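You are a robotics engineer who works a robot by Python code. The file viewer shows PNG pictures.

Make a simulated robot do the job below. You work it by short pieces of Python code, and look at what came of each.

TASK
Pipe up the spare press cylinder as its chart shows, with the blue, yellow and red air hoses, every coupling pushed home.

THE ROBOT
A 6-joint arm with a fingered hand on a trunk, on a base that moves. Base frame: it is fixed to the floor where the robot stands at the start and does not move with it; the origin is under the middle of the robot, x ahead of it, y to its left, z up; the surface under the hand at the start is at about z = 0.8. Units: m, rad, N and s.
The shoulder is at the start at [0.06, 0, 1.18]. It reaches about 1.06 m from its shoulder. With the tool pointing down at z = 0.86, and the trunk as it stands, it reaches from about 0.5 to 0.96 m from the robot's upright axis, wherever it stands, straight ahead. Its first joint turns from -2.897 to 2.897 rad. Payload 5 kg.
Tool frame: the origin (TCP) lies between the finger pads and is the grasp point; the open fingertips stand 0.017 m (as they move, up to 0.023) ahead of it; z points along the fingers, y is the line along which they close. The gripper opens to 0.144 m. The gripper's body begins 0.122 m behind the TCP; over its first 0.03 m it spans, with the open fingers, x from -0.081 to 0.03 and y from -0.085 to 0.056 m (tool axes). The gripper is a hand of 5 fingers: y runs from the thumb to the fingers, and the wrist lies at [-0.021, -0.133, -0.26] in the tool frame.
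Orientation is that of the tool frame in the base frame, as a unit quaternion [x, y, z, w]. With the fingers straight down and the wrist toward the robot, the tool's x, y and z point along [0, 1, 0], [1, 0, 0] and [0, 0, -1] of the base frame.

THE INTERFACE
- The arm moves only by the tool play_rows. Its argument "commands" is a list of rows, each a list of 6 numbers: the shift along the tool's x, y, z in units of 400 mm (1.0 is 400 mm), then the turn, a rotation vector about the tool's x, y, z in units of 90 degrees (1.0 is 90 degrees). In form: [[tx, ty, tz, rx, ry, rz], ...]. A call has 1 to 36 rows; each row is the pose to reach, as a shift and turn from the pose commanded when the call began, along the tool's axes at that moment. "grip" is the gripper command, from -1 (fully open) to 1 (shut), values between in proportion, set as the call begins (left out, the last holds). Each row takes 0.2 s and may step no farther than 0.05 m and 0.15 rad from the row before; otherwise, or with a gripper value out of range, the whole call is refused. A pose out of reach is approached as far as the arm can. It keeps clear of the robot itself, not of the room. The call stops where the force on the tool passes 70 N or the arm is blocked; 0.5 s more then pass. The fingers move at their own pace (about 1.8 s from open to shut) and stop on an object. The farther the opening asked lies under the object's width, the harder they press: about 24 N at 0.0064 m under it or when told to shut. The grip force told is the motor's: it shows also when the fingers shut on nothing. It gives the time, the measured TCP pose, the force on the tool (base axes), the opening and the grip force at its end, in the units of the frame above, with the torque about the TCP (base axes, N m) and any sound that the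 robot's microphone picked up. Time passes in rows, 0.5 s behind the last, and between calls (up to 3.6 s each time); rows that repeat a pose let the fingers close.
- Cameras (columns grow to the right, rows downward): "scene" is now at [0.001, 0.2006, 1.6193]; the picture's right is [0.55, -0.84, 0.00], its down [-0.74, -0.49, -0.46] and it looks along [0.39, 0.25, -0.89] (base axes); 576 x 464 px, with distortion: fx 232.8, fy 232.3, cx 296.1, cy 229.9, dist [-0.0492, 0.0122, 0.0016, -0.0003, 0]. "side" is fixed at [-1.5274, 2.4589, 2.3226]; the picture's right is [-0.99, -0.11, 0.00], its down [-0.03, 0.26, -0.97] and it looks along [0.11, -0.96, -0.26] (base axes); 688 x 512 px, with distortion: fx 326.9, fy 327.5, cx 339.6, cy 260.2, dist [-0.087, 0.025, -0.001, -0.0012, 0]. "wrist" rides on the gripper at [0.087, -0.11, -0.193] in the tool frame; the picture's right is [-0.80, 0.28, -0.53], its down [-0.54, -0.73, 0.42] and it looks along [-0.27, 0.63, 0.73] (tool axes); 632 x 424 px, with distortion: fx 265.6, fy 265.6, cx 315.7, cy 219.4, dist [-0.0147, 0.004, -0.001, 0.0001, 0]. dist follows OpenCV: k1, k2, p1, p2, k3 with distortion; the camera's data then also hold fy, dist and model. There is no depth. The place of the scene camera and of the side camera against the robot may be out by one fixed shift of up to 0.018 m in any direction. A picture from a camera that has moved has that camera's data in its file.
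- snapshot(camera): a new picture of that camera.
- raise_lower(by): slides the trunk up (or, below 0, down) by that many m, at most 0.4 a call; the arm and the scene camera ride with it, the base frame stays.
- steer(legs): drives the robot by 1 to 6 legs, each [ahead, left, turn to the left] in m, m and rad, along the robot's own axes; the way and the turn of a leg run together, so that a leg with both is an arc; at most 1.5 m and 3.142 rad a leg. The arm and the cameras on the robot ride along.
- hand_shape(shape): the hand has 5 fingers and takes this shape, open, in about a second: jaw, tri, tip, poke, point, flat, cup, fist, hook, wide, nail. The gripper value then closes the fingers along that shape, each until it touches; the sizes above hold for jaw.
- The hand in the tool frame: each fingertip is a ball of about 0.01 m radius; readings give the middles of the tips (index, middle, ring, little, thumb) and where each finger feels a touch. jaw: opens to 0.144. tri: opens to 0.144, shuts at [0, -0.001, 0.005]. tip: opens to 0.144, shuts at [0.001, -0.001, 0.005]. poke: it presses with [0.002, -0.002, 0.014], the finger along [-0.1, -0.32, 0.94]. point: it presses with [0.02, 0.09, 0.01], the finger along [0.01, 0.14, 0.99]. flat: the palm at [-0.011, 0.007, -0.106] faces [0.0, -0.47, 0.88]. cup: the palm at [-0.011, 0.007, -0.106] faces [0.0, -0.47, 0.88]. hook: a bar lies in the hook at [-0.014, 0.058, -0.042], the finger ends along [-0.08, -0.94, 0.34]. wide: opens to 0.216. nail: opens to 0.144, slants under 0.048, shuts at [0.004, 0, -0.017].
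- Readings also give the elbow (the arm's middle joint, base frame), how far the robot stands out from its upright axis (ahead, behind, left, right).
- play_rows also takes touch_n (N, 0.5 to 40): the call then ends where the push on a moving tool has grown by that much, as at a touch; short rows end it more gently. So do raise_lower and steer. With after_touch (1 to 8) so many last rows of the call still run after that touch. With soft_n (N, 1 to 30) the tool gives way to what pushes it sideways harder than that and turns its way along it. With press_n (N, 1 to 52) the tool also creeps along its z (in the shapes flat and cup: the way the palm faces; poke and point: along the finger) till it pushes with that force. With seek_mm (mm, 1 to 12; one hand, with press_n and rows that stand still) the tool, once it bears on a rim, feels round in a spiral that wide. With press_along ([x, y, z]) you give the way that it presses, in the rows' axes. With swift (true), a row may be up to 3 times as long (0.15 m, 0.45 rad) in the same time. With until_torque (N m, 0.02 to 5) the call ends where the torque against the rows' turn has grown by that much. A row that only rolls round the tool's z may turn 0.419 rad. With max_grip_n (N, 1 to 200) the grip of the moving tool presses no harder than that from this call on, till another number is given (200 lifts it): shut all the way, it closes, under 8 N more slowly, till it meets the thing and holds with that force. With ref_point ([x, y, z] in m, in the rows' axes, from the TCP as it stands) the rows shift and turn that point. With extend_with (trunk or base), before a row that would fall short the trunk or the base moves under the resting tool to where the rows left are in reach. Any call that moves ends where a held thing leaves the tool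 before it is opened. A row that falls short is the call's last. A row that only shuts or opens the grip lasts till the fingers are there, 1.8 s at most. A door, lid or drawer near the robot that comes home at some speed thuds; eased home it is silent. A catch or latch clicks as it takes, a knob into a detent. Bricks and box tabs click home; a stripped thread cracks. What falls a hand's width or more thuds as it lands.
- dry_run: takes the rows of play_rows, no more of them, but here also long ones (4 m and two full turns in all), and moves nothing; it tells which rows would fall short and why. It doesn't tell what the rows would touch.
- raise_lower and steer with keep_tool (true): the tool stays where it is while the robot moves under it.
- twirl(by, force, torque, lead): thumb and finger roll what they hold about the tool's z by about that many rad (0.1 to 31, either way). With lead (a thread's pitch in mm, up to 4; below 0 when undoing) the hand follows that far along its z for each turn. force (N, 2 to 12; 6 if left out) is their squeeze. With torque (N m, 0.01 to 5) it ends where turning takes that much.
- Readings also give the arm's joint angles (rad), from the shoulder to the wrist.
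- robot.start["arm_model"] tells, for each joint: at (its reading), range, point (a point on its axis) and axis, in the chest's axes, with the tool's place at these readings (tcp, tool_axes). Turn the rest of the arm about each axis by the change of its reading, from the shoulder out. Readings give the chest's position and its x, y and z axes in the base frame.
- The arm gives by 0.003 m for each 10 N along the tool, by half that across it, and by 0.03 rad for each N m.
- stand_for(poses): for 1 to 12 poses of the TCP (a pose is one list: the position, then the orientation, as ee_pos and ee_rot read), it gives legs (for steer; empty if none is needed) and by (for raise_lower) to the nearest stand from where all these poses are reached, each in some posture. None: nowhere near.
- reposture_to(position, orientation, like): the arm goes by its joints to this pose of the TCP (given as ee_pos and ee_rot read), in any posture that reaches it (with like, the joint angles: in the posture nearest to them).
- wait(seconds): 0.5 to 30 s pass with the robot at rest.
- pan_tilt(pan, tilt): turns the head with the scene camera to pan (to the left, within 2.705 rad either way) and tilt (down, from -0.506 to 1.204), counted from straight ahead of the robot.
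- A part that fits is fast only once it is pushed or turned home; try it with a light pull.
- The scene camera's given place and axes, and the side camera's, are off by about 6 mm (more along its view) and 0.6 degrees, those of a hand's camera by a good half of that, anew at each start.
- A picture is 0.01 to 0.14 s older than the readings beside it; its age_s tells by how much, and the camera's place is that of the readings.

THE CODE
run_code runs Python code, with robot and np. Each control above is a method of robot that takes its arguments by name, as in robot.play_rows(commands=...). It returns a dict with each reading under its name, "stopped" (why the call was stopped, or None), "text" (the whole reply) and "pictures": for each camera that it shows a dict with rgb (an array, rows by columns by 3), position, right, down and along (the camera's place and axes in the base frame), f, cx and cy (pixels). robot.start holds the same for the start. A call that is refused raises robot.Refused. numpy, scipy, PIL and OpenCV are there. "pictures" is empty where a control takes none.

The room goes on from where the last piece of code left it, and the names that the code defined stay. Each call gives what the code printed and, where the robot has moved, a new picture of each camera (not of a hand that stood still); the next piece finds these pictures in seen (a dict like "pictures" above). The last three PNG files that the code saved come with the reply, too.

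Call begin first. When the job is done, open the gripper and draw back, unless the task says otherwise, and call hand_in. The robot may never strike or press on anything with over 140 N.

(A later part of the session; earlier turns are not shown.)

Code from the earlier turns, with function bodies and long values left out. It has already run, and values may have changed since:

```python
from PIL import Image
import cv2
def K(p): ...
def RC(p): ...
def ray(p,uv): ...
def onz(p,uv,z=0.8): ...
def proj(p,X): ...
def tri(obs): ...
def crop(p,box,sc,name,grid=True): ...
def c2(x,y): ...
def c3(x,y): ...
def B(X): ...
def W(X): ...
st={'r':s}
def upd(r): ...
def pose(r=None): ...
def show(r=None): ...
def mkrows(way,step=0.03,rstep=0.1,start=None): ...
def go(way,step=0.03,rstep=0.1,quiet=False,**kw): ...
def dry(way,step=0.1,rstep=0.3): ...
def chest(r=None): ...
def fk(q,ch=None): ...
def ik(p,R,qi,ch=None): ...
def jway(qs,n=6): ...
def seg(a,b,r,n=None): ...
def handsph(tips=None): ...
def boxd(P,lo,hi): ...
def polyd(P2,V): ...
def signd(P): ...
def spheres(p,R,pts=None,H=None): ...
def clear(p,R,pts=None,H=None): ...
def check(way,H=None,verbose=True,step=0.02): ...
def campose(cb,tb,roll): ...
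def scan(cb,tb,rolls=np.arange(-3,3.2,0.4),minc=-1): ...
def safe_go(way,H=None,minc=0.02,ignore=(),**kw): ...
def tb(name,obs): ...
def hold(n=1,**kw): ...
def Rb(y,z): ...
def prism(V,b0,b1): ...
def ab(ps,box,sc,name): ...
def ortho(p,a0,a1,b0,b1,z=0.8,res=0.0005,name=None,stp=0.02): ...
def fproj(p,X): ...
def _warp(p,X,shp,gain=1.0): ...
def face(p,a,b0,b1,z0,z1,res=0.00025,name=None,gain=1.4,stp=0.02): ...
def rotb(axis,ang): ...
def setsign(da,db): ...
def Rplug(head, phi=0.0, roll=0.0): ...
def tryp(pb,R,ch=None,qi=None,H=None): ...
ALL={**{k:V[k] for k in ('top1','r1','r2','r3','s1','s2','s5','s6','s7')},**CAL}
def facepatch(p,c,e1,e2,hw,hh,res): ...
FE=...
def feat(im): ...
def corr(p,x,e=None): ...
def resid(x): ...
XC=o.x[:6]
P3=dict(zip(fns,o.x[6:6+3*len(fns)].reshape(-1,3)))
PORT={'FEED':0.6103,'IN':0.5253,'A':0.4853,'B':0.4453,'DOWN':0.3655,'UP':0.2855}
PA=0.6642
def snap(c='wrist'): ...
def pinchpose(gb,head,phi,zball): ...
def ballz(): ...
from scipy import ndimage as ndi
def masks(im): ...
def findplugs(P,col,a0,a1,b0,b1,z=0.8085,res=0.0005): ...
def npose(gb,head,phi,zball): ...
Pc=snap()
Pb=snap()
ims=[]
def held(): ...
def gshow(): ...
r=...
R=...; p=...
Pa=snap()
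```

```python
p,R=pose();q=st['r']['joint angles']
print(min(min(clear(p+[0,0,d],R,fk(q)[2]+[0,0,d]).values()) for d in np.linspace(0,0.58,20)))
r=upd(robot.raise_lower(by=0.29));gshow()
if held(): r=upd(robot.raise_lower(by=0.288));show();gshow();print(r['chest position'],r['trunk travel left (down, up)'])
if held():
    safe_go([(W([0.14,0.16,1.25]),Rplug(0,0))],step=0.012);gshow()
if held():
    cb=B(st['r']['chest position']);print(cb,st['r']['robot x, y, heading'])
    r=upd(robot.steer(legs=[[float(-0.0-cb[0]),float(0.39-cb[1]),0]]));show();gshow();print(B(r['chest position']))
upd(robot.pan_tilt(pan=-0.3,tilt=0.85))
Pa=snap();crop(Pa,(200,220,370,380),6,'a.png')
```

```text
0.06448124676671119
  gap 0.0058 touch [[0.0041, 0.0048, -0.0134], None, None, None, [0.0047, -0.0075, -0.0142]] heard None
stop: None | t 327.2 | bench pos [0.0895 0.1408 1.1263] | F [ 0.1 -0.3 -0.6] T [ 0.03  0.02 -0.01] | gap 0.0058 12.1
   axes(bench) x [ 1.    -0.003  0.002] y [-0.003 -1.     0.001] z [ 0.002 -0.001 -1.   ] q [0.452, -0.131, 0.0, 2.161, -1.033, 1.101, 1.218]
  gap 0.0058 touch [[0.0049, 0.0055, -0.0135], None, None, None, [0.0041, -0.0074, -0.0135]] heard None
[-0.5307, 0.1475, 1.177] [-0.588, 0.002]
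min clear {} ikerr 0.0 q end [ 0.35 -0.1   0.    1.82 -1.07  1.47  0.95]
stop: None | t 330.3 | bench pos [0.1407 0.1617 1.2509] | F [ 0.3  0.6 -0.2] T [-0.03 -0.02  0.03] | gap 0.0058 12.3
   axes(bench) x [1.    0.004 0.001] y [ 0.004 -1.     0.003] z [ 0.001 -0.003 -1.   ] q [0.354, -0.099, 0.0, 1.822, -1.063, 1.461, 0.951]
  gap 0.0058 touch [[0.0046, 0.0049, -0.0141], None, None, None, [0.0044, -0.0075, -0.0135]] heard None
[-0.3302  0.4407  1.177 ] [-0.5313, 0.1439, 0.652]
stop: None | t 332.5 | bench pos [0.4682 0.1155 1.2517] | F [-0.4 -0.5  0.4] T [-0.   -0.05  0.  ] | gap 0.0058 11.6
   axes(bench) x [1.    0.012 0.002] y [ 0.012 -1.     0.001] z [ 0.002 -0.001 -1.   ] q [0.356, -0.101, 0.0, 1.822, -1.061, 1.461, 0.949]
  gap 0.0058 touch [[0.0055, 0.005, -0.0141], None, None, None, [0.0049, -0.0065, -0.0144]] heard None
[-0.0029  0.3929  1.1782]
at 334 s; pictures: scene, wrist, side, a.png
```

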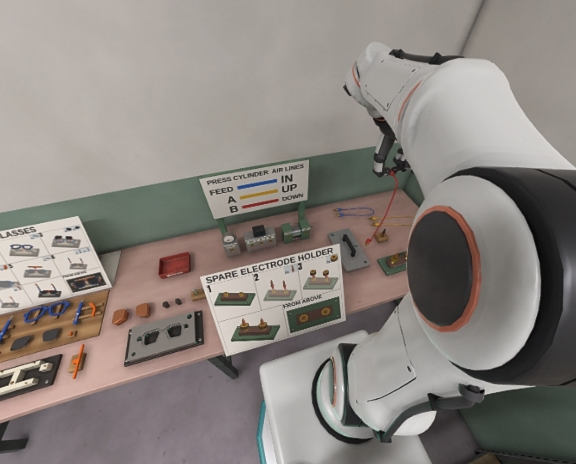

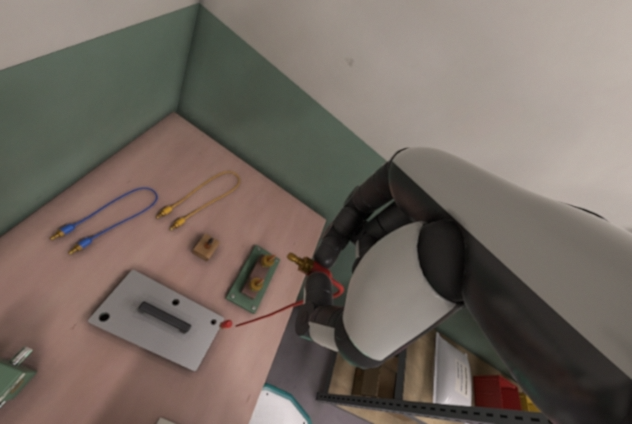

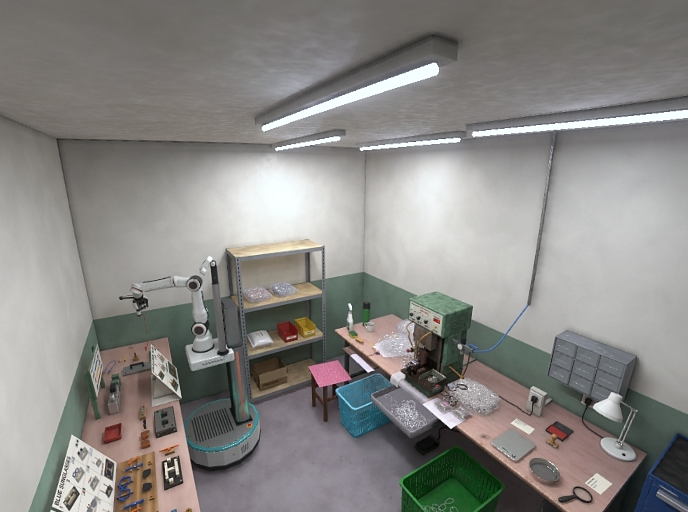

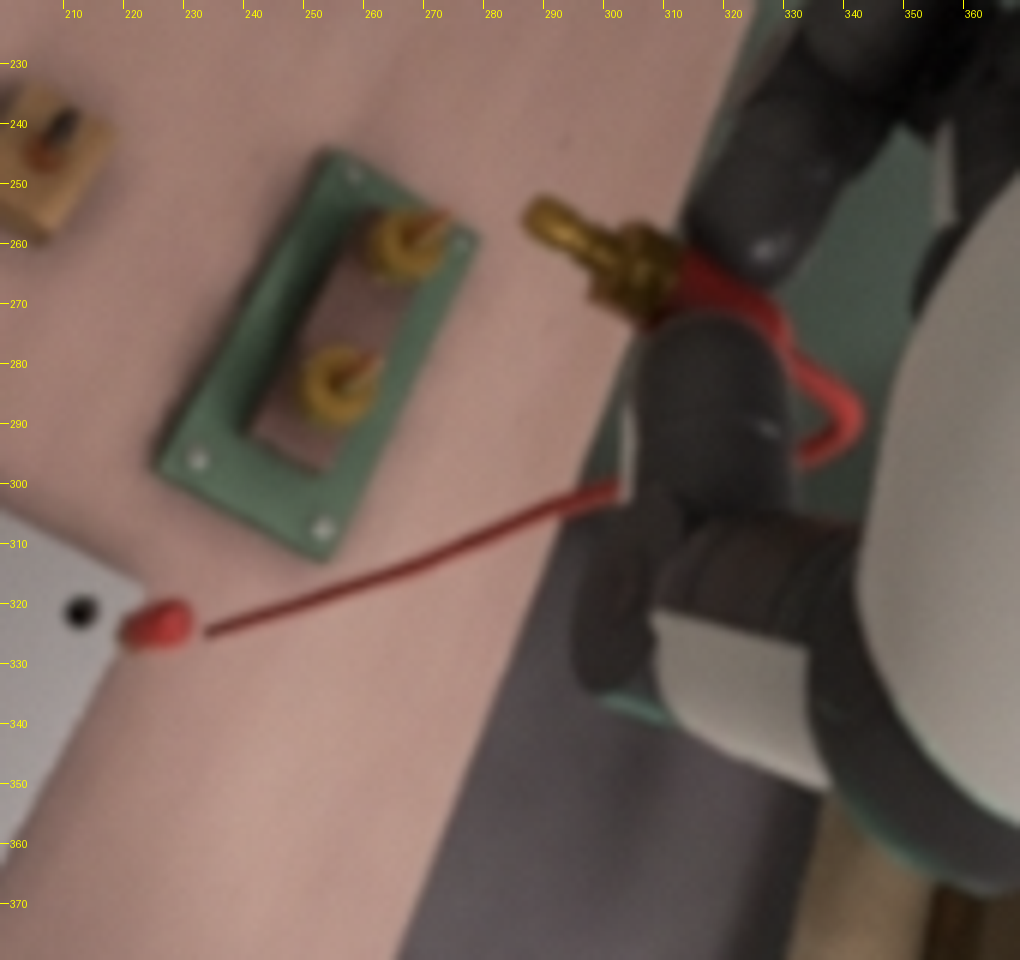

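```python
X,e=tri([(Pa,(225,324)),(seen['scene'],(368,241))]);print(B(X),e,B(pose()[0]))
safe_go([(W([0.56,0.16,1.25]),Rplug(0,0)),(W([0.605,0.245,1.22]),Rplug(0,0))],step=0.008);gshow()
if held():
    upd(robot.wait(seconds=1.5))
    safe_go([(W([0.605,0.245,1.15]),Rplug(0,0))],step=0.008);gshow()
Pa=snap();crop(Pa,(150,200,370,400),5,'a.png')
```

```text
[0.4636 0.1129 0.9643] [array([ 2.5, -2. ]), array([-1.3,  0.1])] [0.4688 0.1155 1.2515]
min clear {'chart': 0.15, 'wall': 0.136} ikerr 0.0 q end [ 0.02  0.22  0.    1.53 -1.17  1.7   1.15]
stop: None | t 343.5 | bench pos [0.6058 0.2452 1.2192] | F [ 0.6 -0.2 -0.3] T [ 0.01 -0.01 -0.02] | gap 0.0058 11.9
   axes(bench) x [ 1.     0.004 -0.003] y [ 0.004 -1.     0.003] z [-0.003 -0.003 -1.   ] q [0.028, 0.22, 0.0, 1.532, -1.173, 1.693, 1.145]
  gap 0.0058 touch [[0.0036, 0.005, -0.0141], None, None, None, [0.0036, -0.0064, -0.0143]] heard None
min clear {'chart': 0.132, 'wall': 0.135} ikerr 0.0 q end [ 0.02  0.25  0.    1.66 -1.13  1.53  1.32]
stop: None | t 347.3 | bench pos [0.6057 0.2451 1.148 ] | F [-0.5 -0.1 -0.4] T [ 0.03  0.   -0.01] | gap 0.0058 11.7
   axes(bench) x [ 1.    -0.005 -0.003] y [-0.005 -1.    -0.005] z [-0.002  0.005 -1.   ] q [0.033, 0.255, 0.0, 1.655, -1.119, 1.531, 1.312]
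  gap 0.0058 touch [[0.005, 0.0058, -0.0143], None, None, None, [0.0036, -0.0076, -0.0137]] heard None
at 347 s; pictures: scene, wrist, side, a.png
```

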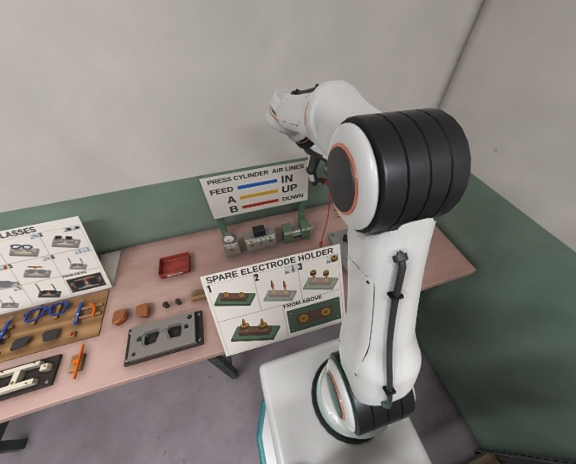

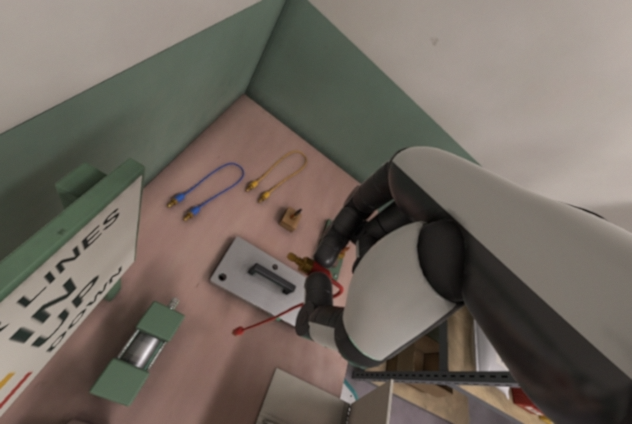

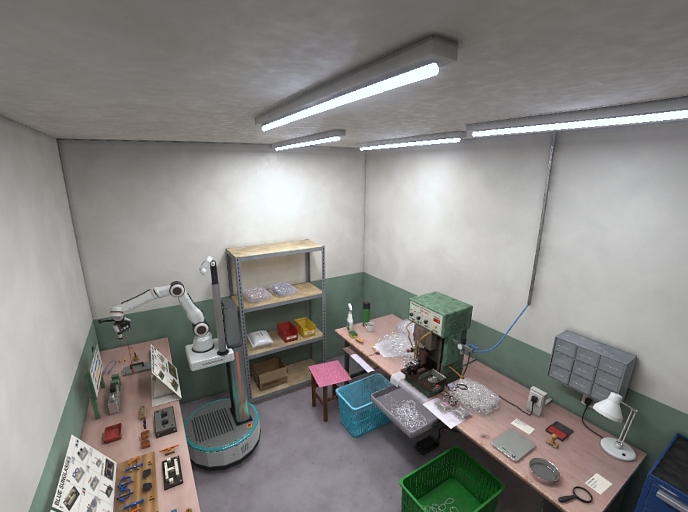

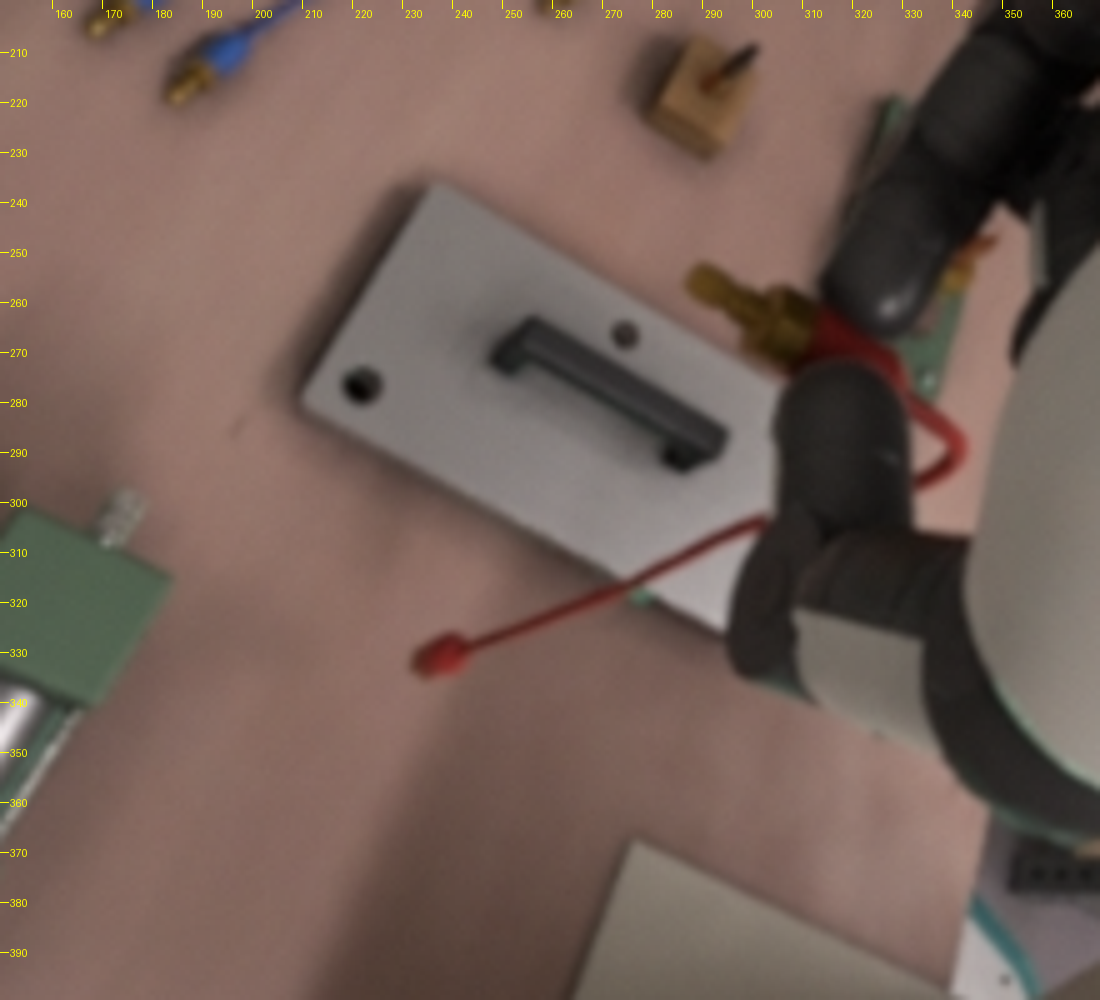

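```python
R0_=Rplug(0,0)
safe_go([(W([0.605,0.245,1.118]),R0_),(W([0.585,0.265,1.085]),R0_),(W([0.555,0.31,1.03]),R0_)],step=0.006);gshow()
Pa=snap()
if held():
    safe_go([(W([0.545,0.38,0.93]),R0_),(W([0.58,0.44,0.85]),R0_)],step=0.007);gshow()
Pb=snap()
i1=ortho(Pa,0.44,0.7,0.16,0.5,0.807,0.0005,None,0.04);i2=ortho(Pb,0.44,0.7,0.16,0.5,0.807,0.0005,None,0.04)
Image.fromarray(np.concatenate([np.array(i1),np.array(i2)],1)).save('a.png')
```

```text
min clear {'sign': 0.063, 'chart': 0.098, 'wall': 0.135, 'ribR': 0.09} ikerr 0.0 q end [-0.11  0.26  0.    1.97 -1.1   1.33  1.71]
stop: None | t 354.9 | bench pos [0.553  0.3091 1.032 ] | F [ 0.1 -0.3 -0.4] T [-0.04  0.01  0.03] | gap 0.0058 11.4
   axes(bench) x [1.    0.002 0.003] y [ 0.002 -1.     0.003] z [ 0.003 -0.003 -1.   ] q [-0.105, 0.253, 0.0, 1.972, -1.103, 1.319, 1.71]
  gap 0.0058 touch [[0.0055, 0.0049, -0.0144], None, None, None, [0.0035, -0.0069, -0.0136]] heard None
min clear {'sign': 0.035, 'chart': 0.059, 'legL': 0.122, 'bench': 0.054, 'ribR': 0.046, 'ribL': 0.106, 'foot': 0.103, 'units': 0.063, 'knob': 0.071, 'gauge': 0.086} ikerr 0.0 q end [-0.35  0.71  0.    1.8  -1.06  1.2   2.11]
stop: None | t 362.3 | bench pos [0.5829 0.4413 0.8494] | F [-0.5 -0.5 -0.4] T [-0.01 -0.01 -0.02] | gap 0.0058 12.4
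   axes(bench) x [ 1.    -0.001  0.003] y [-0.001 -1.    -0.003] z [ 0.003  0.003 -1.   ] q [-0.342, 0.716, 0.0, 1.798, -1.054, 1.19, 2.11]
  gap 0.0058 touch [[0.0045, 0.0055, -0.014], None, None, None, [0.0042, -0.0069, -0.0138]] heard None
at 362 s; pictures: scene, wrist, side, a.png
```

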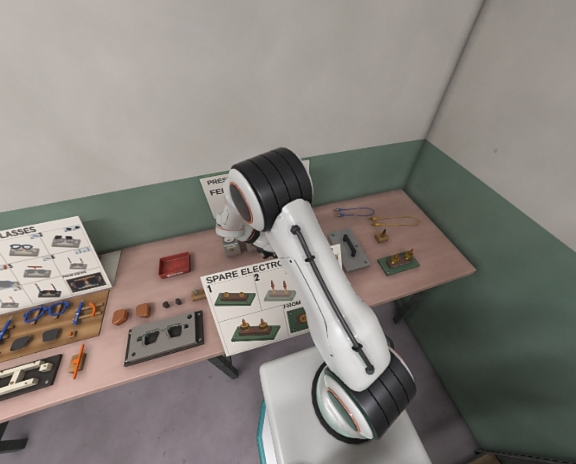

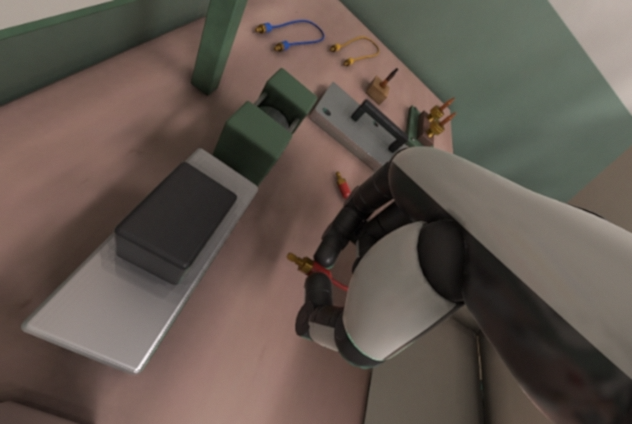

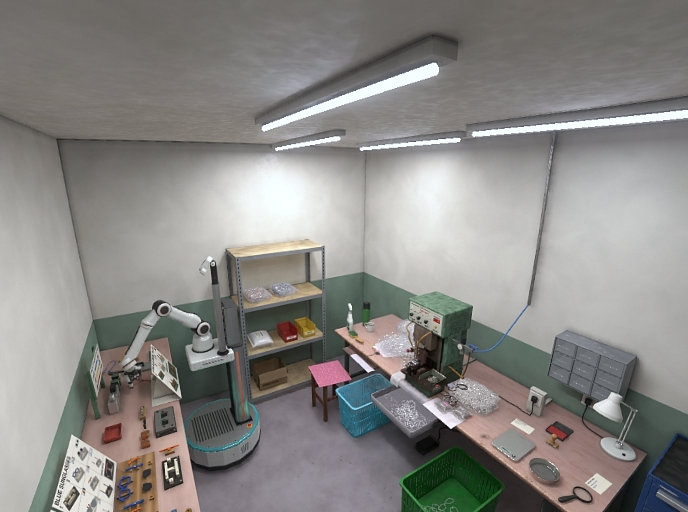

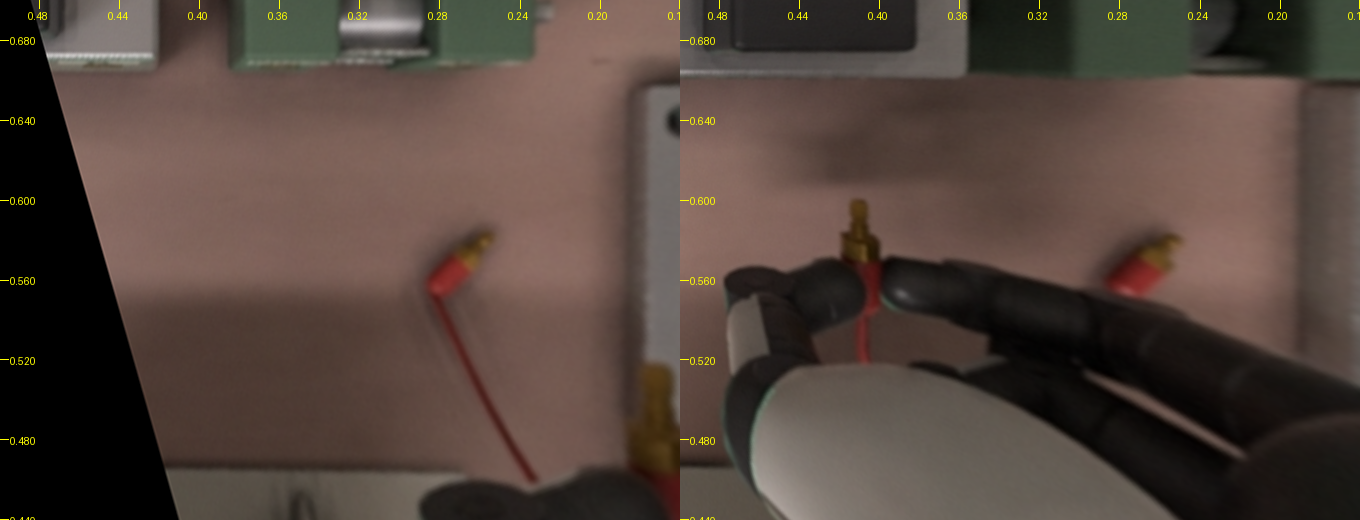

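```python
GP=np.array([0.004,-0.001,-0.014])
def gpose(pb,head,phi,roll=0.0,gp=None):
    R=Rplug(head,phi,roll);return W(pb)-R@(GP if gp is None else gp),R
def gpos():
    p,R=pose();return B(p+R@GP)
go([gpose([0.605,0.445,0.82],0,0)],step=0.008)
r=go([gpose([0.605,0.445,0.803],0,0)],step=0.001,touch_n=3);print(gpos());gshow()
r=hold(5,press_n=3,grip=1,max_grip_n=2);show();gshow();Pa=snap()
g=gpos()
r=go([gpose(g,0,0.22)],rstep=0.015,press_n=3);print(gpos());gshow()
Pb=snap()
ab([Pa,Pb],(260,220,360,320),7,'a.png')
i1=ortho(Pa,0.58,0.65,0.42,0.47,0.8068,0.0001,None,0.01);i2=ortho(Pb,0.58,0.65,0.42,0.47,0.8068,0.0001,None,0.01)
Image.fromarray(np.concatenate([np.array(i1),np.array(i2)],1)).save('b.png')
```

```text
stop: None | t 364.0 | bench pos [0.6011 0.444  0.8056] | F [0.2 0.5 0.6] T [-0.    0.01  0.02] | gap 0.0058 11.7
   axes(bench) x [ 1.    -0.001  0.001] y [-0.001 -1.    -0.002] z [ 0.001  0.002 -1.   ] q [-0.335, 0.841, 0.0, 1.702, -1.061, 1.162, 2.138]
stop: stopped in row 13: the force on the tool changed by as much as was asked; the commanded pose now lies on the row's line, as far along as the tool got | t 367.2 | bench pos [0.5999 0.4442 0.7952] | F [0.3 0.8 0.8] T [0.   0.02 0.  ] | gap 0.0062 12.0
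   axes(bench) x [ 1.    -0.001 -0.001] y [-0.001 -1.     0.004] z [-0.001 -0.004 -1.   ] q [-0.337, 0.867, 0.0, 1.691, -1.07, 1.155, 2.155]
[0.6039 0.4453 0.8092]
  gap 0.0062 touch [[0.004, 0.0047, -0.0135], None, None, None, [0.004, -0.0073, -0.0154]] heard None
stop: None | t 368.7 | bench pos [0.6003 0.4441 0.7952] | F [-0.1  0.4  3.2] T [-0.    0.01  0.03] | gap 0.007 2.7
   axes(bench) x [ 1.    -0.001 -0.001] y [-0.001 -1.     0.004] z [-0.001 -0.004 -1.   ] q [-0.337, 0.869, 0.0, 1.689, -1.07, 1.155, 2.154]
  gap 0.007 touch [[0.0038, 0.0049, -0.0139], None, None, None, [0.0043, -0.0075, -0.014]] heard None
stop: None | t 372.0 | bench pos [0.6018 0.4426 0.7936] | F [ 0.3 -0.4  2.6] T [ 0.   -0.01  0.02] | gap 0.0065 2.3
   axes(bench) x [ 0.977 -0.005  0.215] y [-0.005 -1.    -0.003] z [ 0.215  0.002 -0.977] q [-0.368, 0.81, 0.0, 1.864, -1.253, 0.976, 2.587]
[0.6027 0.4436 0.8081]
  gap 0.0065 touch [[0.0043, 0.0049, -0.0134], None, None, None, [0.0035, -0.0061, -0.0138]] heard None
at 372 s; pictures: scene, wrist, side, a.png, b.png
```

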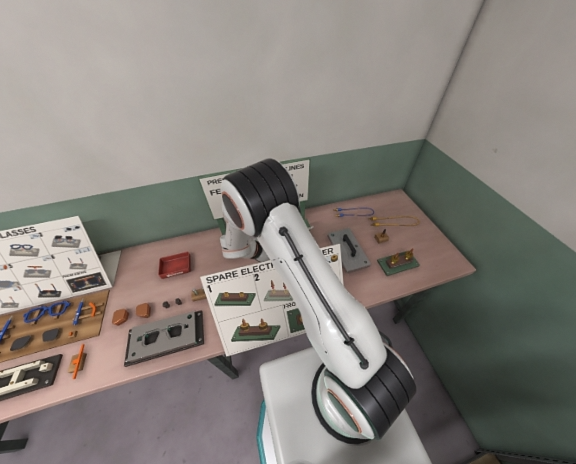

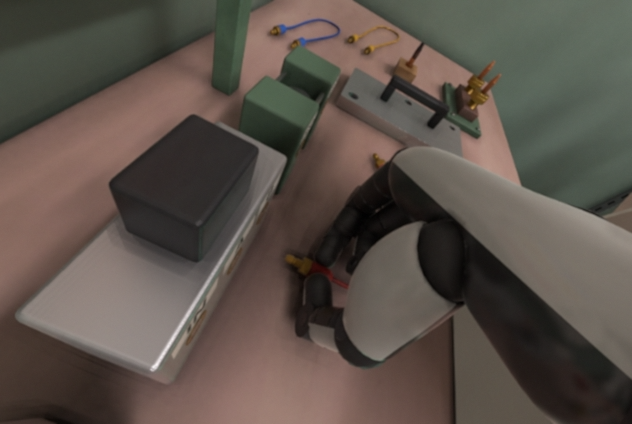

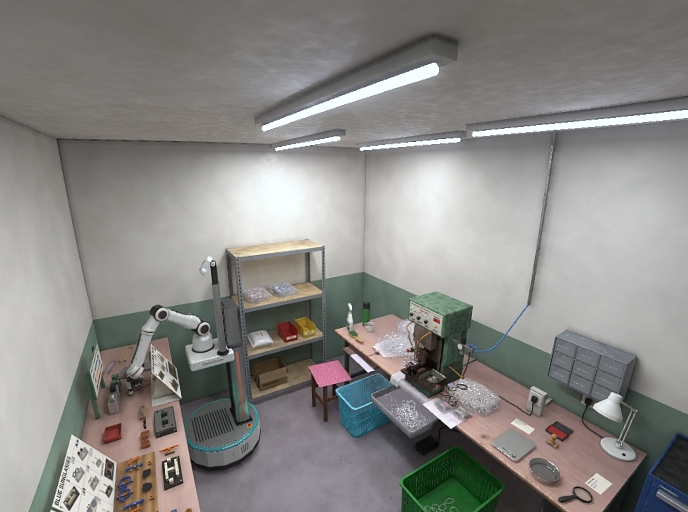

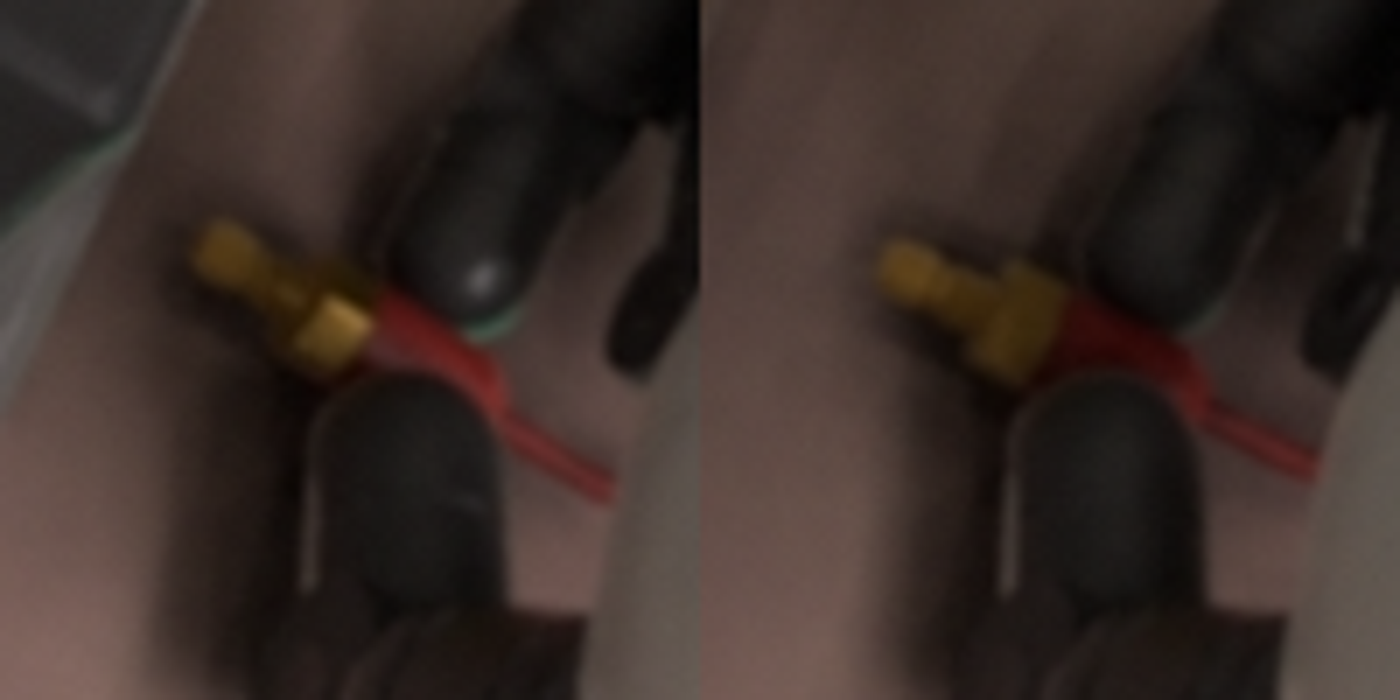

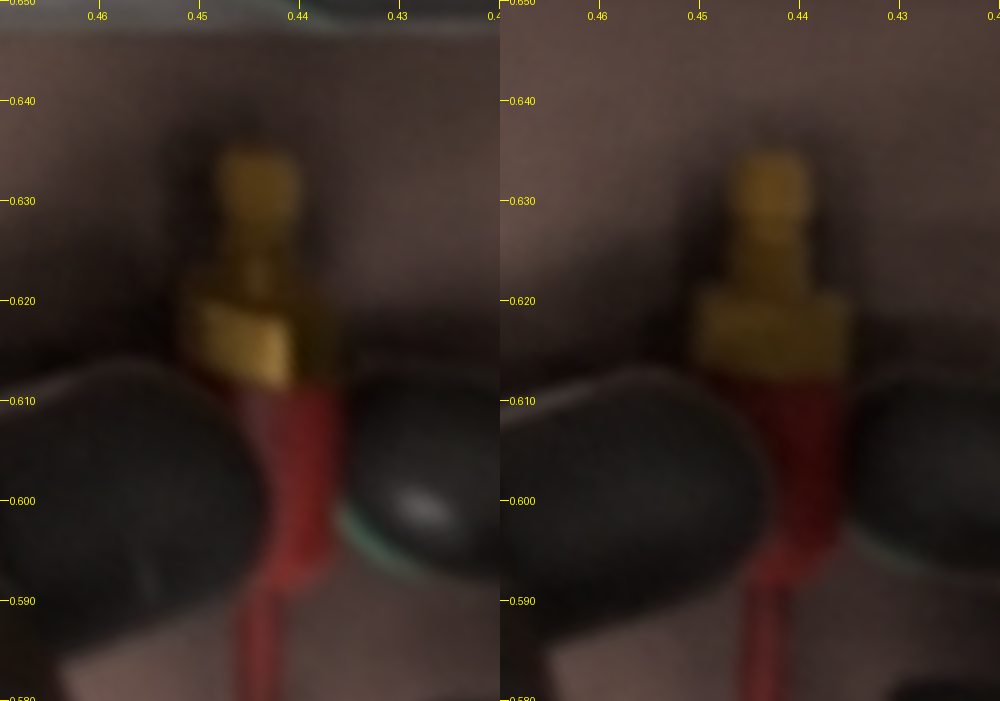

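```python
for f in (6,14):
    r=hold(5,grip=1,max_grip_n=f);gshow()
Pa=snap()
def brassfit(P,z,c,rad=0.03,res=0.0002):
    aa=np.arange(c[0]-rad,c[0]+rad,res);bb=np.arange(c[1]-rad,c[1]+rad,res);Ag,Bg=np.meshgrid(aa,bb,indexing='ij')
    im=np.array(_warp(P,W(np.c_[Ag.ravel(),Bg.ravel(),np.full(Ag.size,z)]),Ag.shape)).astype(float)+1
    m=(im[...,2]/im[...,1]<0.62)&(im[...,1]/im[...,0]>0.55)
    L,n=ndi.label(ndi.binary_opening(m,iterations=2));sz=ndi.sum(m,L,range(1,n+1));m=L==(1+np.argmax(sz))
    return np.c_[Ag[m],Bg[m]]
g=gpos();pts=brassfit(Pa,0.8072,g[:2]+[0.02,0])
amax=np.percentile(pts[:,0],99.5)
for lo,hi in [(0.001,0.005),(0.006,0.011),(0.016,0.021)]:
    s_=pts[(pts[:,0]<amax-lo)&(pts[:,0]>amax-hi)];print(lo,hi,s_.mean(0),s_[:,1].min(),s_[:,1].max())
s_=pts[(pts[:,0]<amax-0.001)&(pts[:,0]>amax-0.006)]
tipb=np.array([amax,s_[:,1].mean(),0.8072]);p,R=pose()
TIP=R.T@(W(tipb)-p);AXT=R.T@W([1,0,0]);print(tipb,g,TIP,AXT)
def tipos():
    p,R=pose();return B(p+R@TIP)
def tipose(tb_,R): return W(tb_)-R@TIP,R
RI=R
safe_go([tipose(tipb+[0,0,0.02],RI),tipose([PA-0.012,PORT['B'],0.8495],RI)],step=0.005,minc=-0.01);gshow();print(tipos())
Pb=snap()
ab([Pa,Pb],(250,220,350,320),7,'a.png')
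```

```text
gap 0.007 touch [[0.004, 0.0049, -0.0142], None, None, None, [0.0023, -0.0073, -0.0143]] heard None
  gap 0.0063 touch [[0.0043, 0.0052, -0.0141], None, None, None, [0.0031, -0.0069, -0.0145]] heard None
0.001 0.005 [0.6308 0.4438] 0.44010393300582284 0.447703933005822
0.006 0.011 [0.6254 0.4437] 0.438903933005823 0.44830393300582194
0.016 0.021 [0.6154 0.4424] 0.4341039330058235 0.45090393300582166
[0.634  0.4438 0.8072] [0.6032 0.4435 0.8081] [ 0.0339 -0.0013 -0.0065] [ 0.9766 -0.0023  0.2152]
min clear {'sign': 0.034, 'chart': 0.062, 'legL': 0.123, 'bench': 0.019, 'ribR': 0.083, 'ribL': 0.058, 'foot': 0.073, 'units': 0.031, 'knob': 0.042, 'gauge': 0.069} ikerr 0.0 q end [-0.36  0.74  0.    1.84 -1.21  1.04  2.47]
stop: None | t 376.8 | bench pos [0.6218 0.4453 0.8373] | F [-0.  -1.  -0.3] T [ 0.01 -0.02  0.02] | gap 0.0063 14.0
   axes(bench) x [ 0.977 -0.003  0.215] y [-0.003 -1.    -0.003] z [ 0.215  0.002 -0.977] q [-0.358, 0.74, 0.0, 1.836, -1.21, 1.038, 2.461]
  gap 0.0063 touch [[0.0034, 0.0047, -0.0141], None, None, None, [0.0031, -0.007, -0.0151]] heard None
[0.6535 0.4465 0.8509]
at 377 s; pictures: scene, wrist, side, a.png
```

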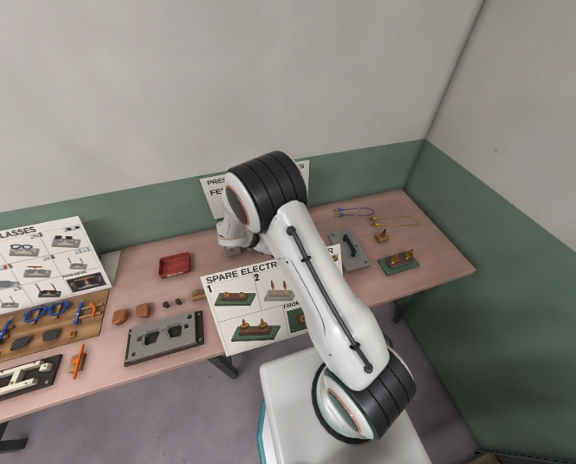

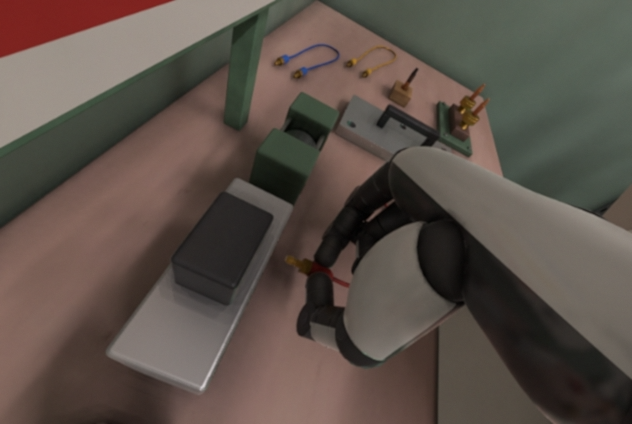

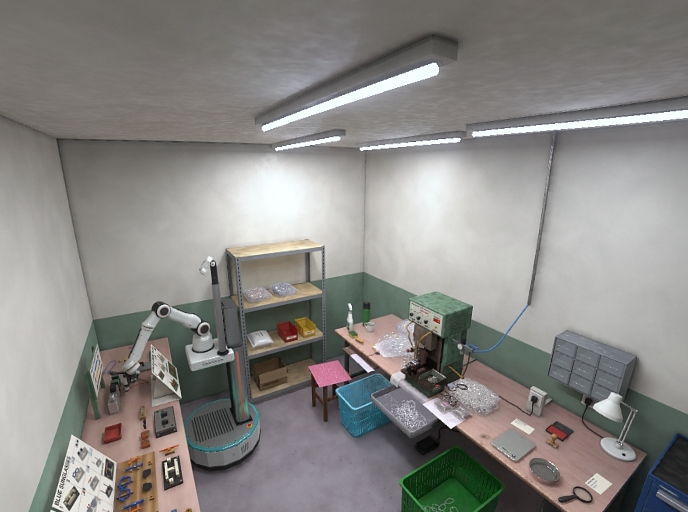

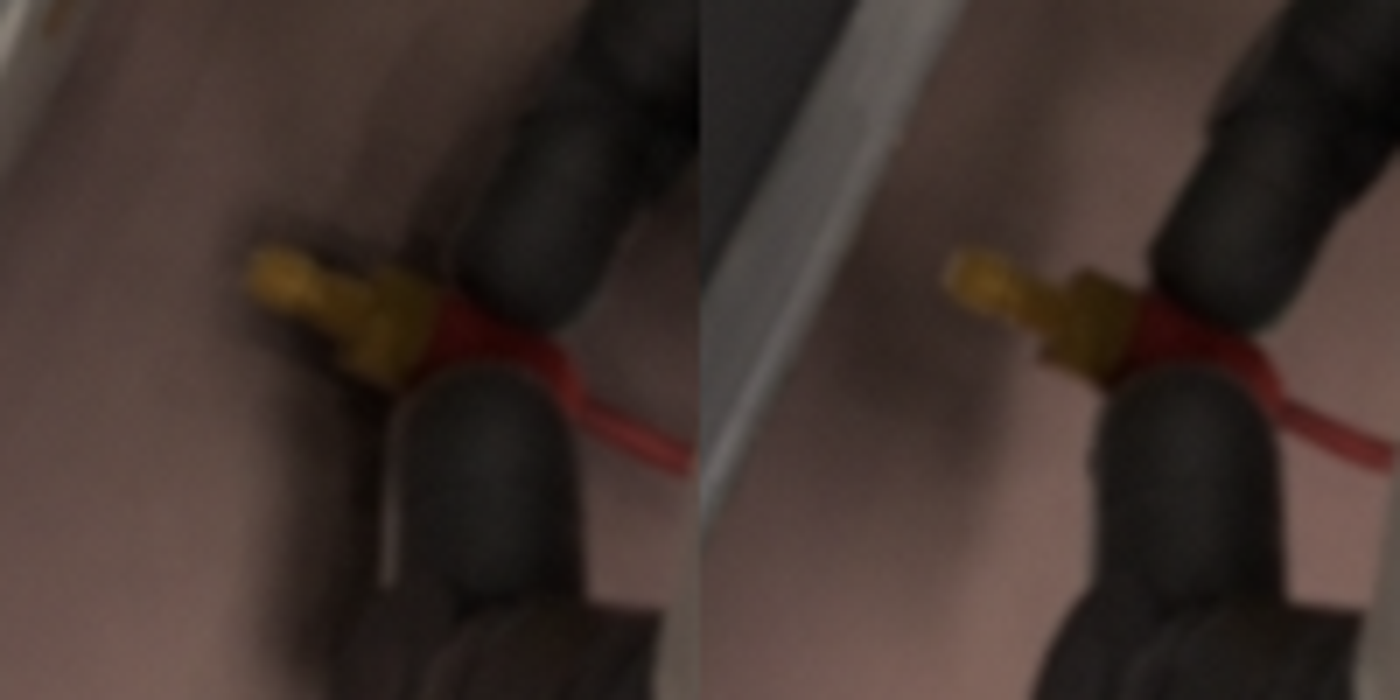

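```python
def locate(P,fn):
    c,e1,e2,hw,hh,ref=FE[fn];res=0.0003;mg=0.008;c=P3[fn]
    T,_=facepatch(corr(ALL[ref],XC),c,e1,e2,hw,hh,res);I,_=facepatch(P,c,e1,e2,hw+mg,hh+mg,res)
    M=cv2.matchTemplate(feat(I),feat(T),cv2.TM_CCOEFF_NORMED);_,mx,_,(x,y)=cv2.minMaxLoc(M)
    return (x-(M.shape[1]-1)/2)*res*np.array(e1)+(y-(M.shape[0]-1)/2)*res*np.array(e2),round(mx,2)
print(locate(Pb,'knob'),locate(Pb,'hole1'))
ortho(Pb,0.63,0.74,0.40,0.57,0.885,0.00015,'a.png',0.01)
go([tipose([PA-0.006,PORT['B'],0.8495],RI)],step=0.002);print(tipos())
r=go([tipose([PA+0.008,PORT['B'],0.8495],RI)],step=0.0007,touch_n=4);print(tipos());gshow()
Pc=snap();ab([Pb,Pc],(250,220,350,320),7,'b.png')
```

```text
(array([-0.0004,  0.0012,  0.    ]), 0.93) (array([-0.0003,  0.    ,  0.    ]), 0.95)
stop: None | t 377.5 | bench pos [0.6255 0.4433 0.834 ] | F [-0.4 -0.1 -0.5] T [-0.01  0.01  0.  ] | gap 0.0058 13.7
   axes(bench) x [ 0.977 -0.003  0.214] y [-0.003 -1.    -0.001] z [ 0.214  0.    -0.977] q [-0.354, 0.754, 0.0, 1.819, -1.21, 1.038, 2.452]
[0.6572 0.4446 0.8476]
stop: stopped in row 21: the force on the tool changed by as much as was asked; the commanded pose now lies on the row's line, as far along as the tool got | t 382.3 | bench pos [0.639  0.4429 0.8376] | F [-0.6  1.1  0.4] T [ 0.   -0.03  0.02] | gap 0.0053 14.1
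   axes(bench) x [ 0.976 -0.003  0.219] y [-0.002 -1.    -0.003] z [ 0.219  0.003 -0.976] q [-0.346, 0.766, 0.0, 1.782, -1.204, 1.051, 2.424]
[0.6706 0.4441 0.8513]
  gap 0.0053 touch [[0.0024, 0.0052, -0.0116], None, None, None, [0.0034, -0.0071, -0.0125]] heard None
at 382 s; pictures: scene, wrist, side, a.png, b.png
```

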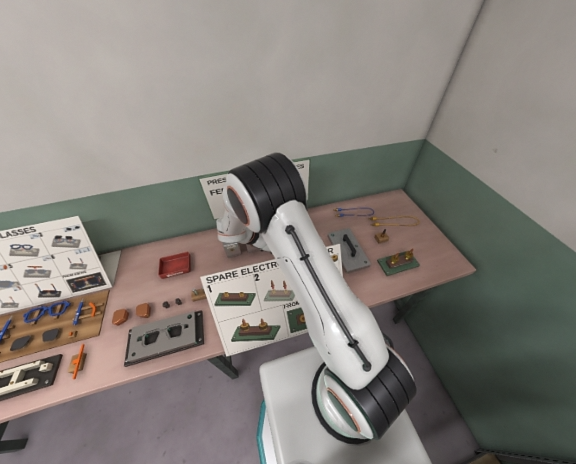

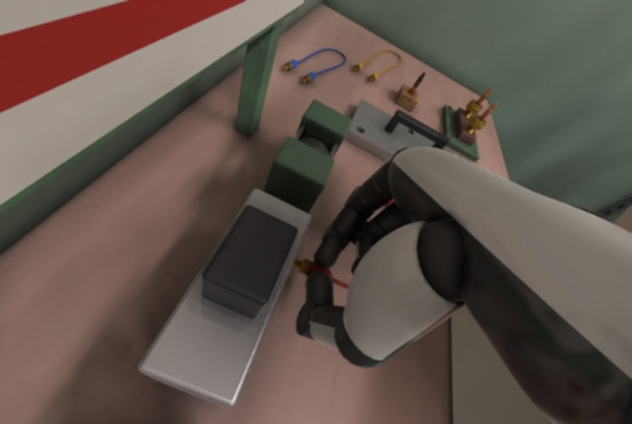

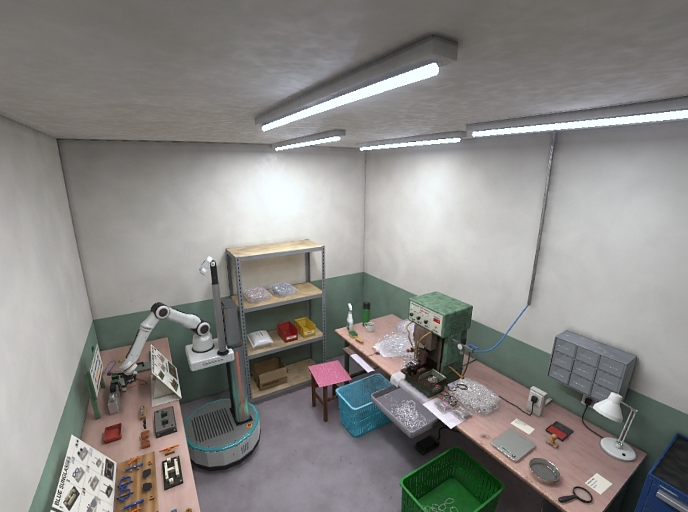

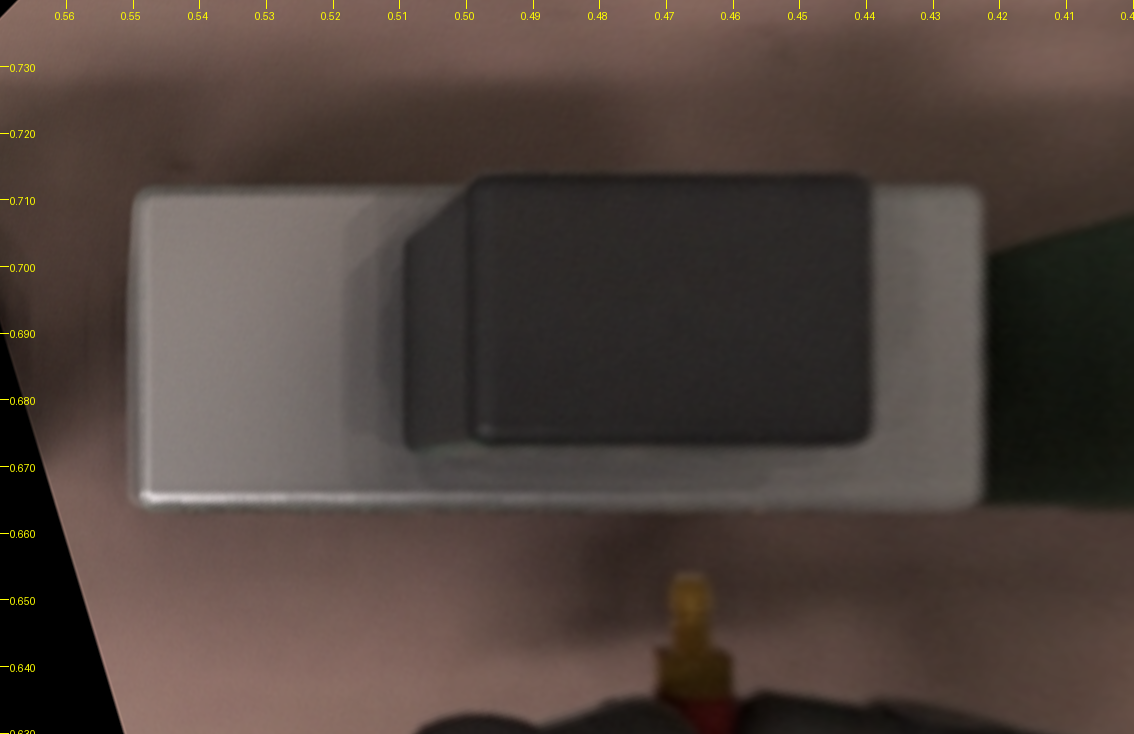

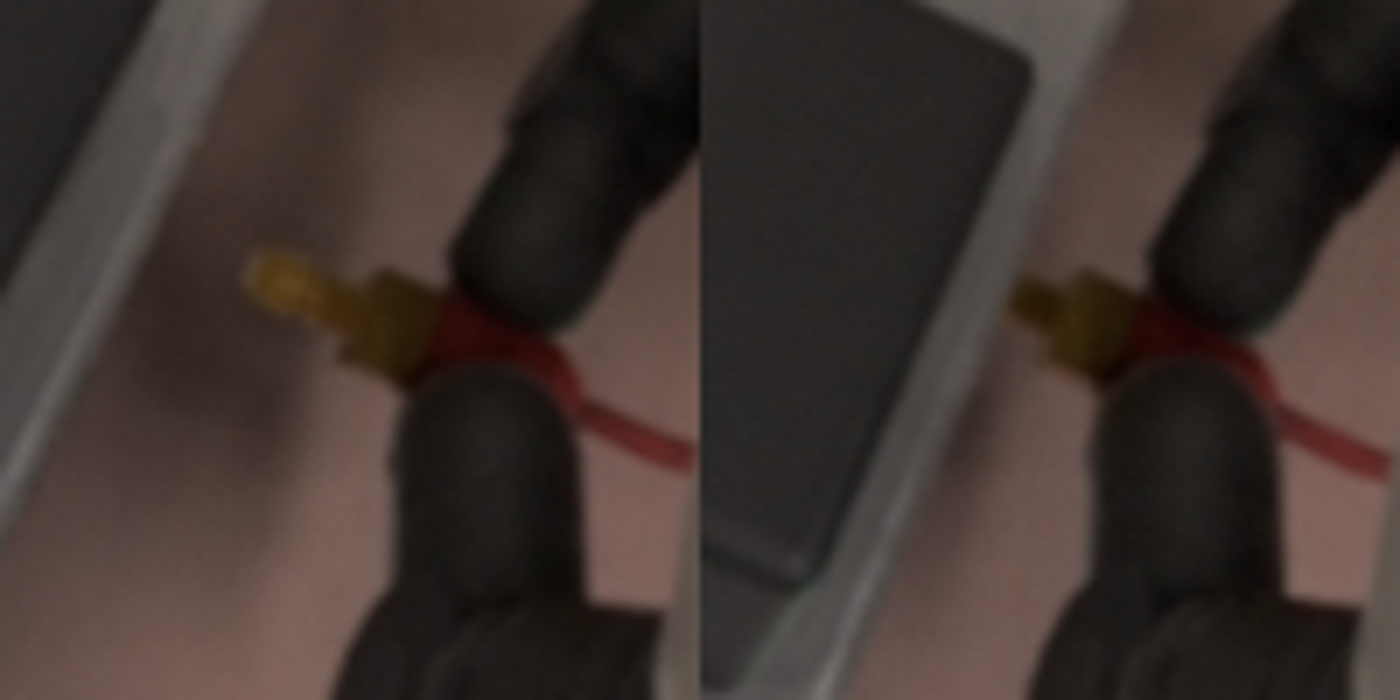

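```python
p,R=pose()
r=go([(p+W([0,0.0008,-0.0017]),R)],step=0.001);print(tipos());gshow()
p,R=pose()
r=go([(p+W([0.010,0,0]),R)],step=0.0006,touch_n=12);print(tipos());gshow()
r=upd(robot.wait(seconds=0.6));show();gshow()
Pd=snap();ab([Pc,Pd],(250,220,350,320),7,'b.png')
```

```text
stop: None | t 382.9 | bench pos [0.6374 0.4433 0.8366] | F [-2.4 -0.5  1.7] T [-0.01 -0.04 -0.03] | gap 0.0053 14.3
   axes(bench) x [ 0.976 -0.003  0.216] y [-0.003 -1.    -0.   ] z [ 0.216 -0.    -0.976] q [-0.347, 0.77, 0.0, 1.778, -1.204, 1.052, 2.424]
[0.6691 0.4446 0.8502]
  gap 0.0053 touch [[0.0027, 0.0062, -0.0121], None, None, None, [0.0026, -0.0056, -0.0129]] heard None
stop: None | t 386.6 | bench pos [0.6433 0.4444 0.8366] | F [-11.   -1.1   3. ] T [ 0.01 -0.16 -0.02] | gap 0.0054 13.9
   axes(bench) x [ 0.976 -0.001  0.218] y [-0.001 -1.     0.001] z [ 0.218 -0.001 -0.976] q [-0.344, 0.778, 0.0, 1.761, -1.204, 1.056, 2.41]
[0.675  0.4457 0.8503]
  gap 0.0054 touch [[0.0037, 0.0052, -0.0124], None, None, None, [0.001, -0.006, -0.0139]] heard None
stop: None | t 387.2 | bench pos [0.6434 0.4445 0.8367] | F [-12.3  -0.5   3.9] T [-0.02 -0.2  -0.01] | gap 0.0054 13.8
   axes(bench) x [ 0.976 -0.     0.219] y [-0.001 -1.     0.003] z [ 0.219 -0.003 -0.976] q [-0.344, 0.778, 0.0, 1.761, -1.206, 1.056, 2.41]
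  gap 0.0054 touch [[0.0028, 0.0056, -0.0114], None, None, None, [0.0006, -0.0057, -0.0139]] heard None
at 387 s; pictures: scene, wrist, side, b.png
```

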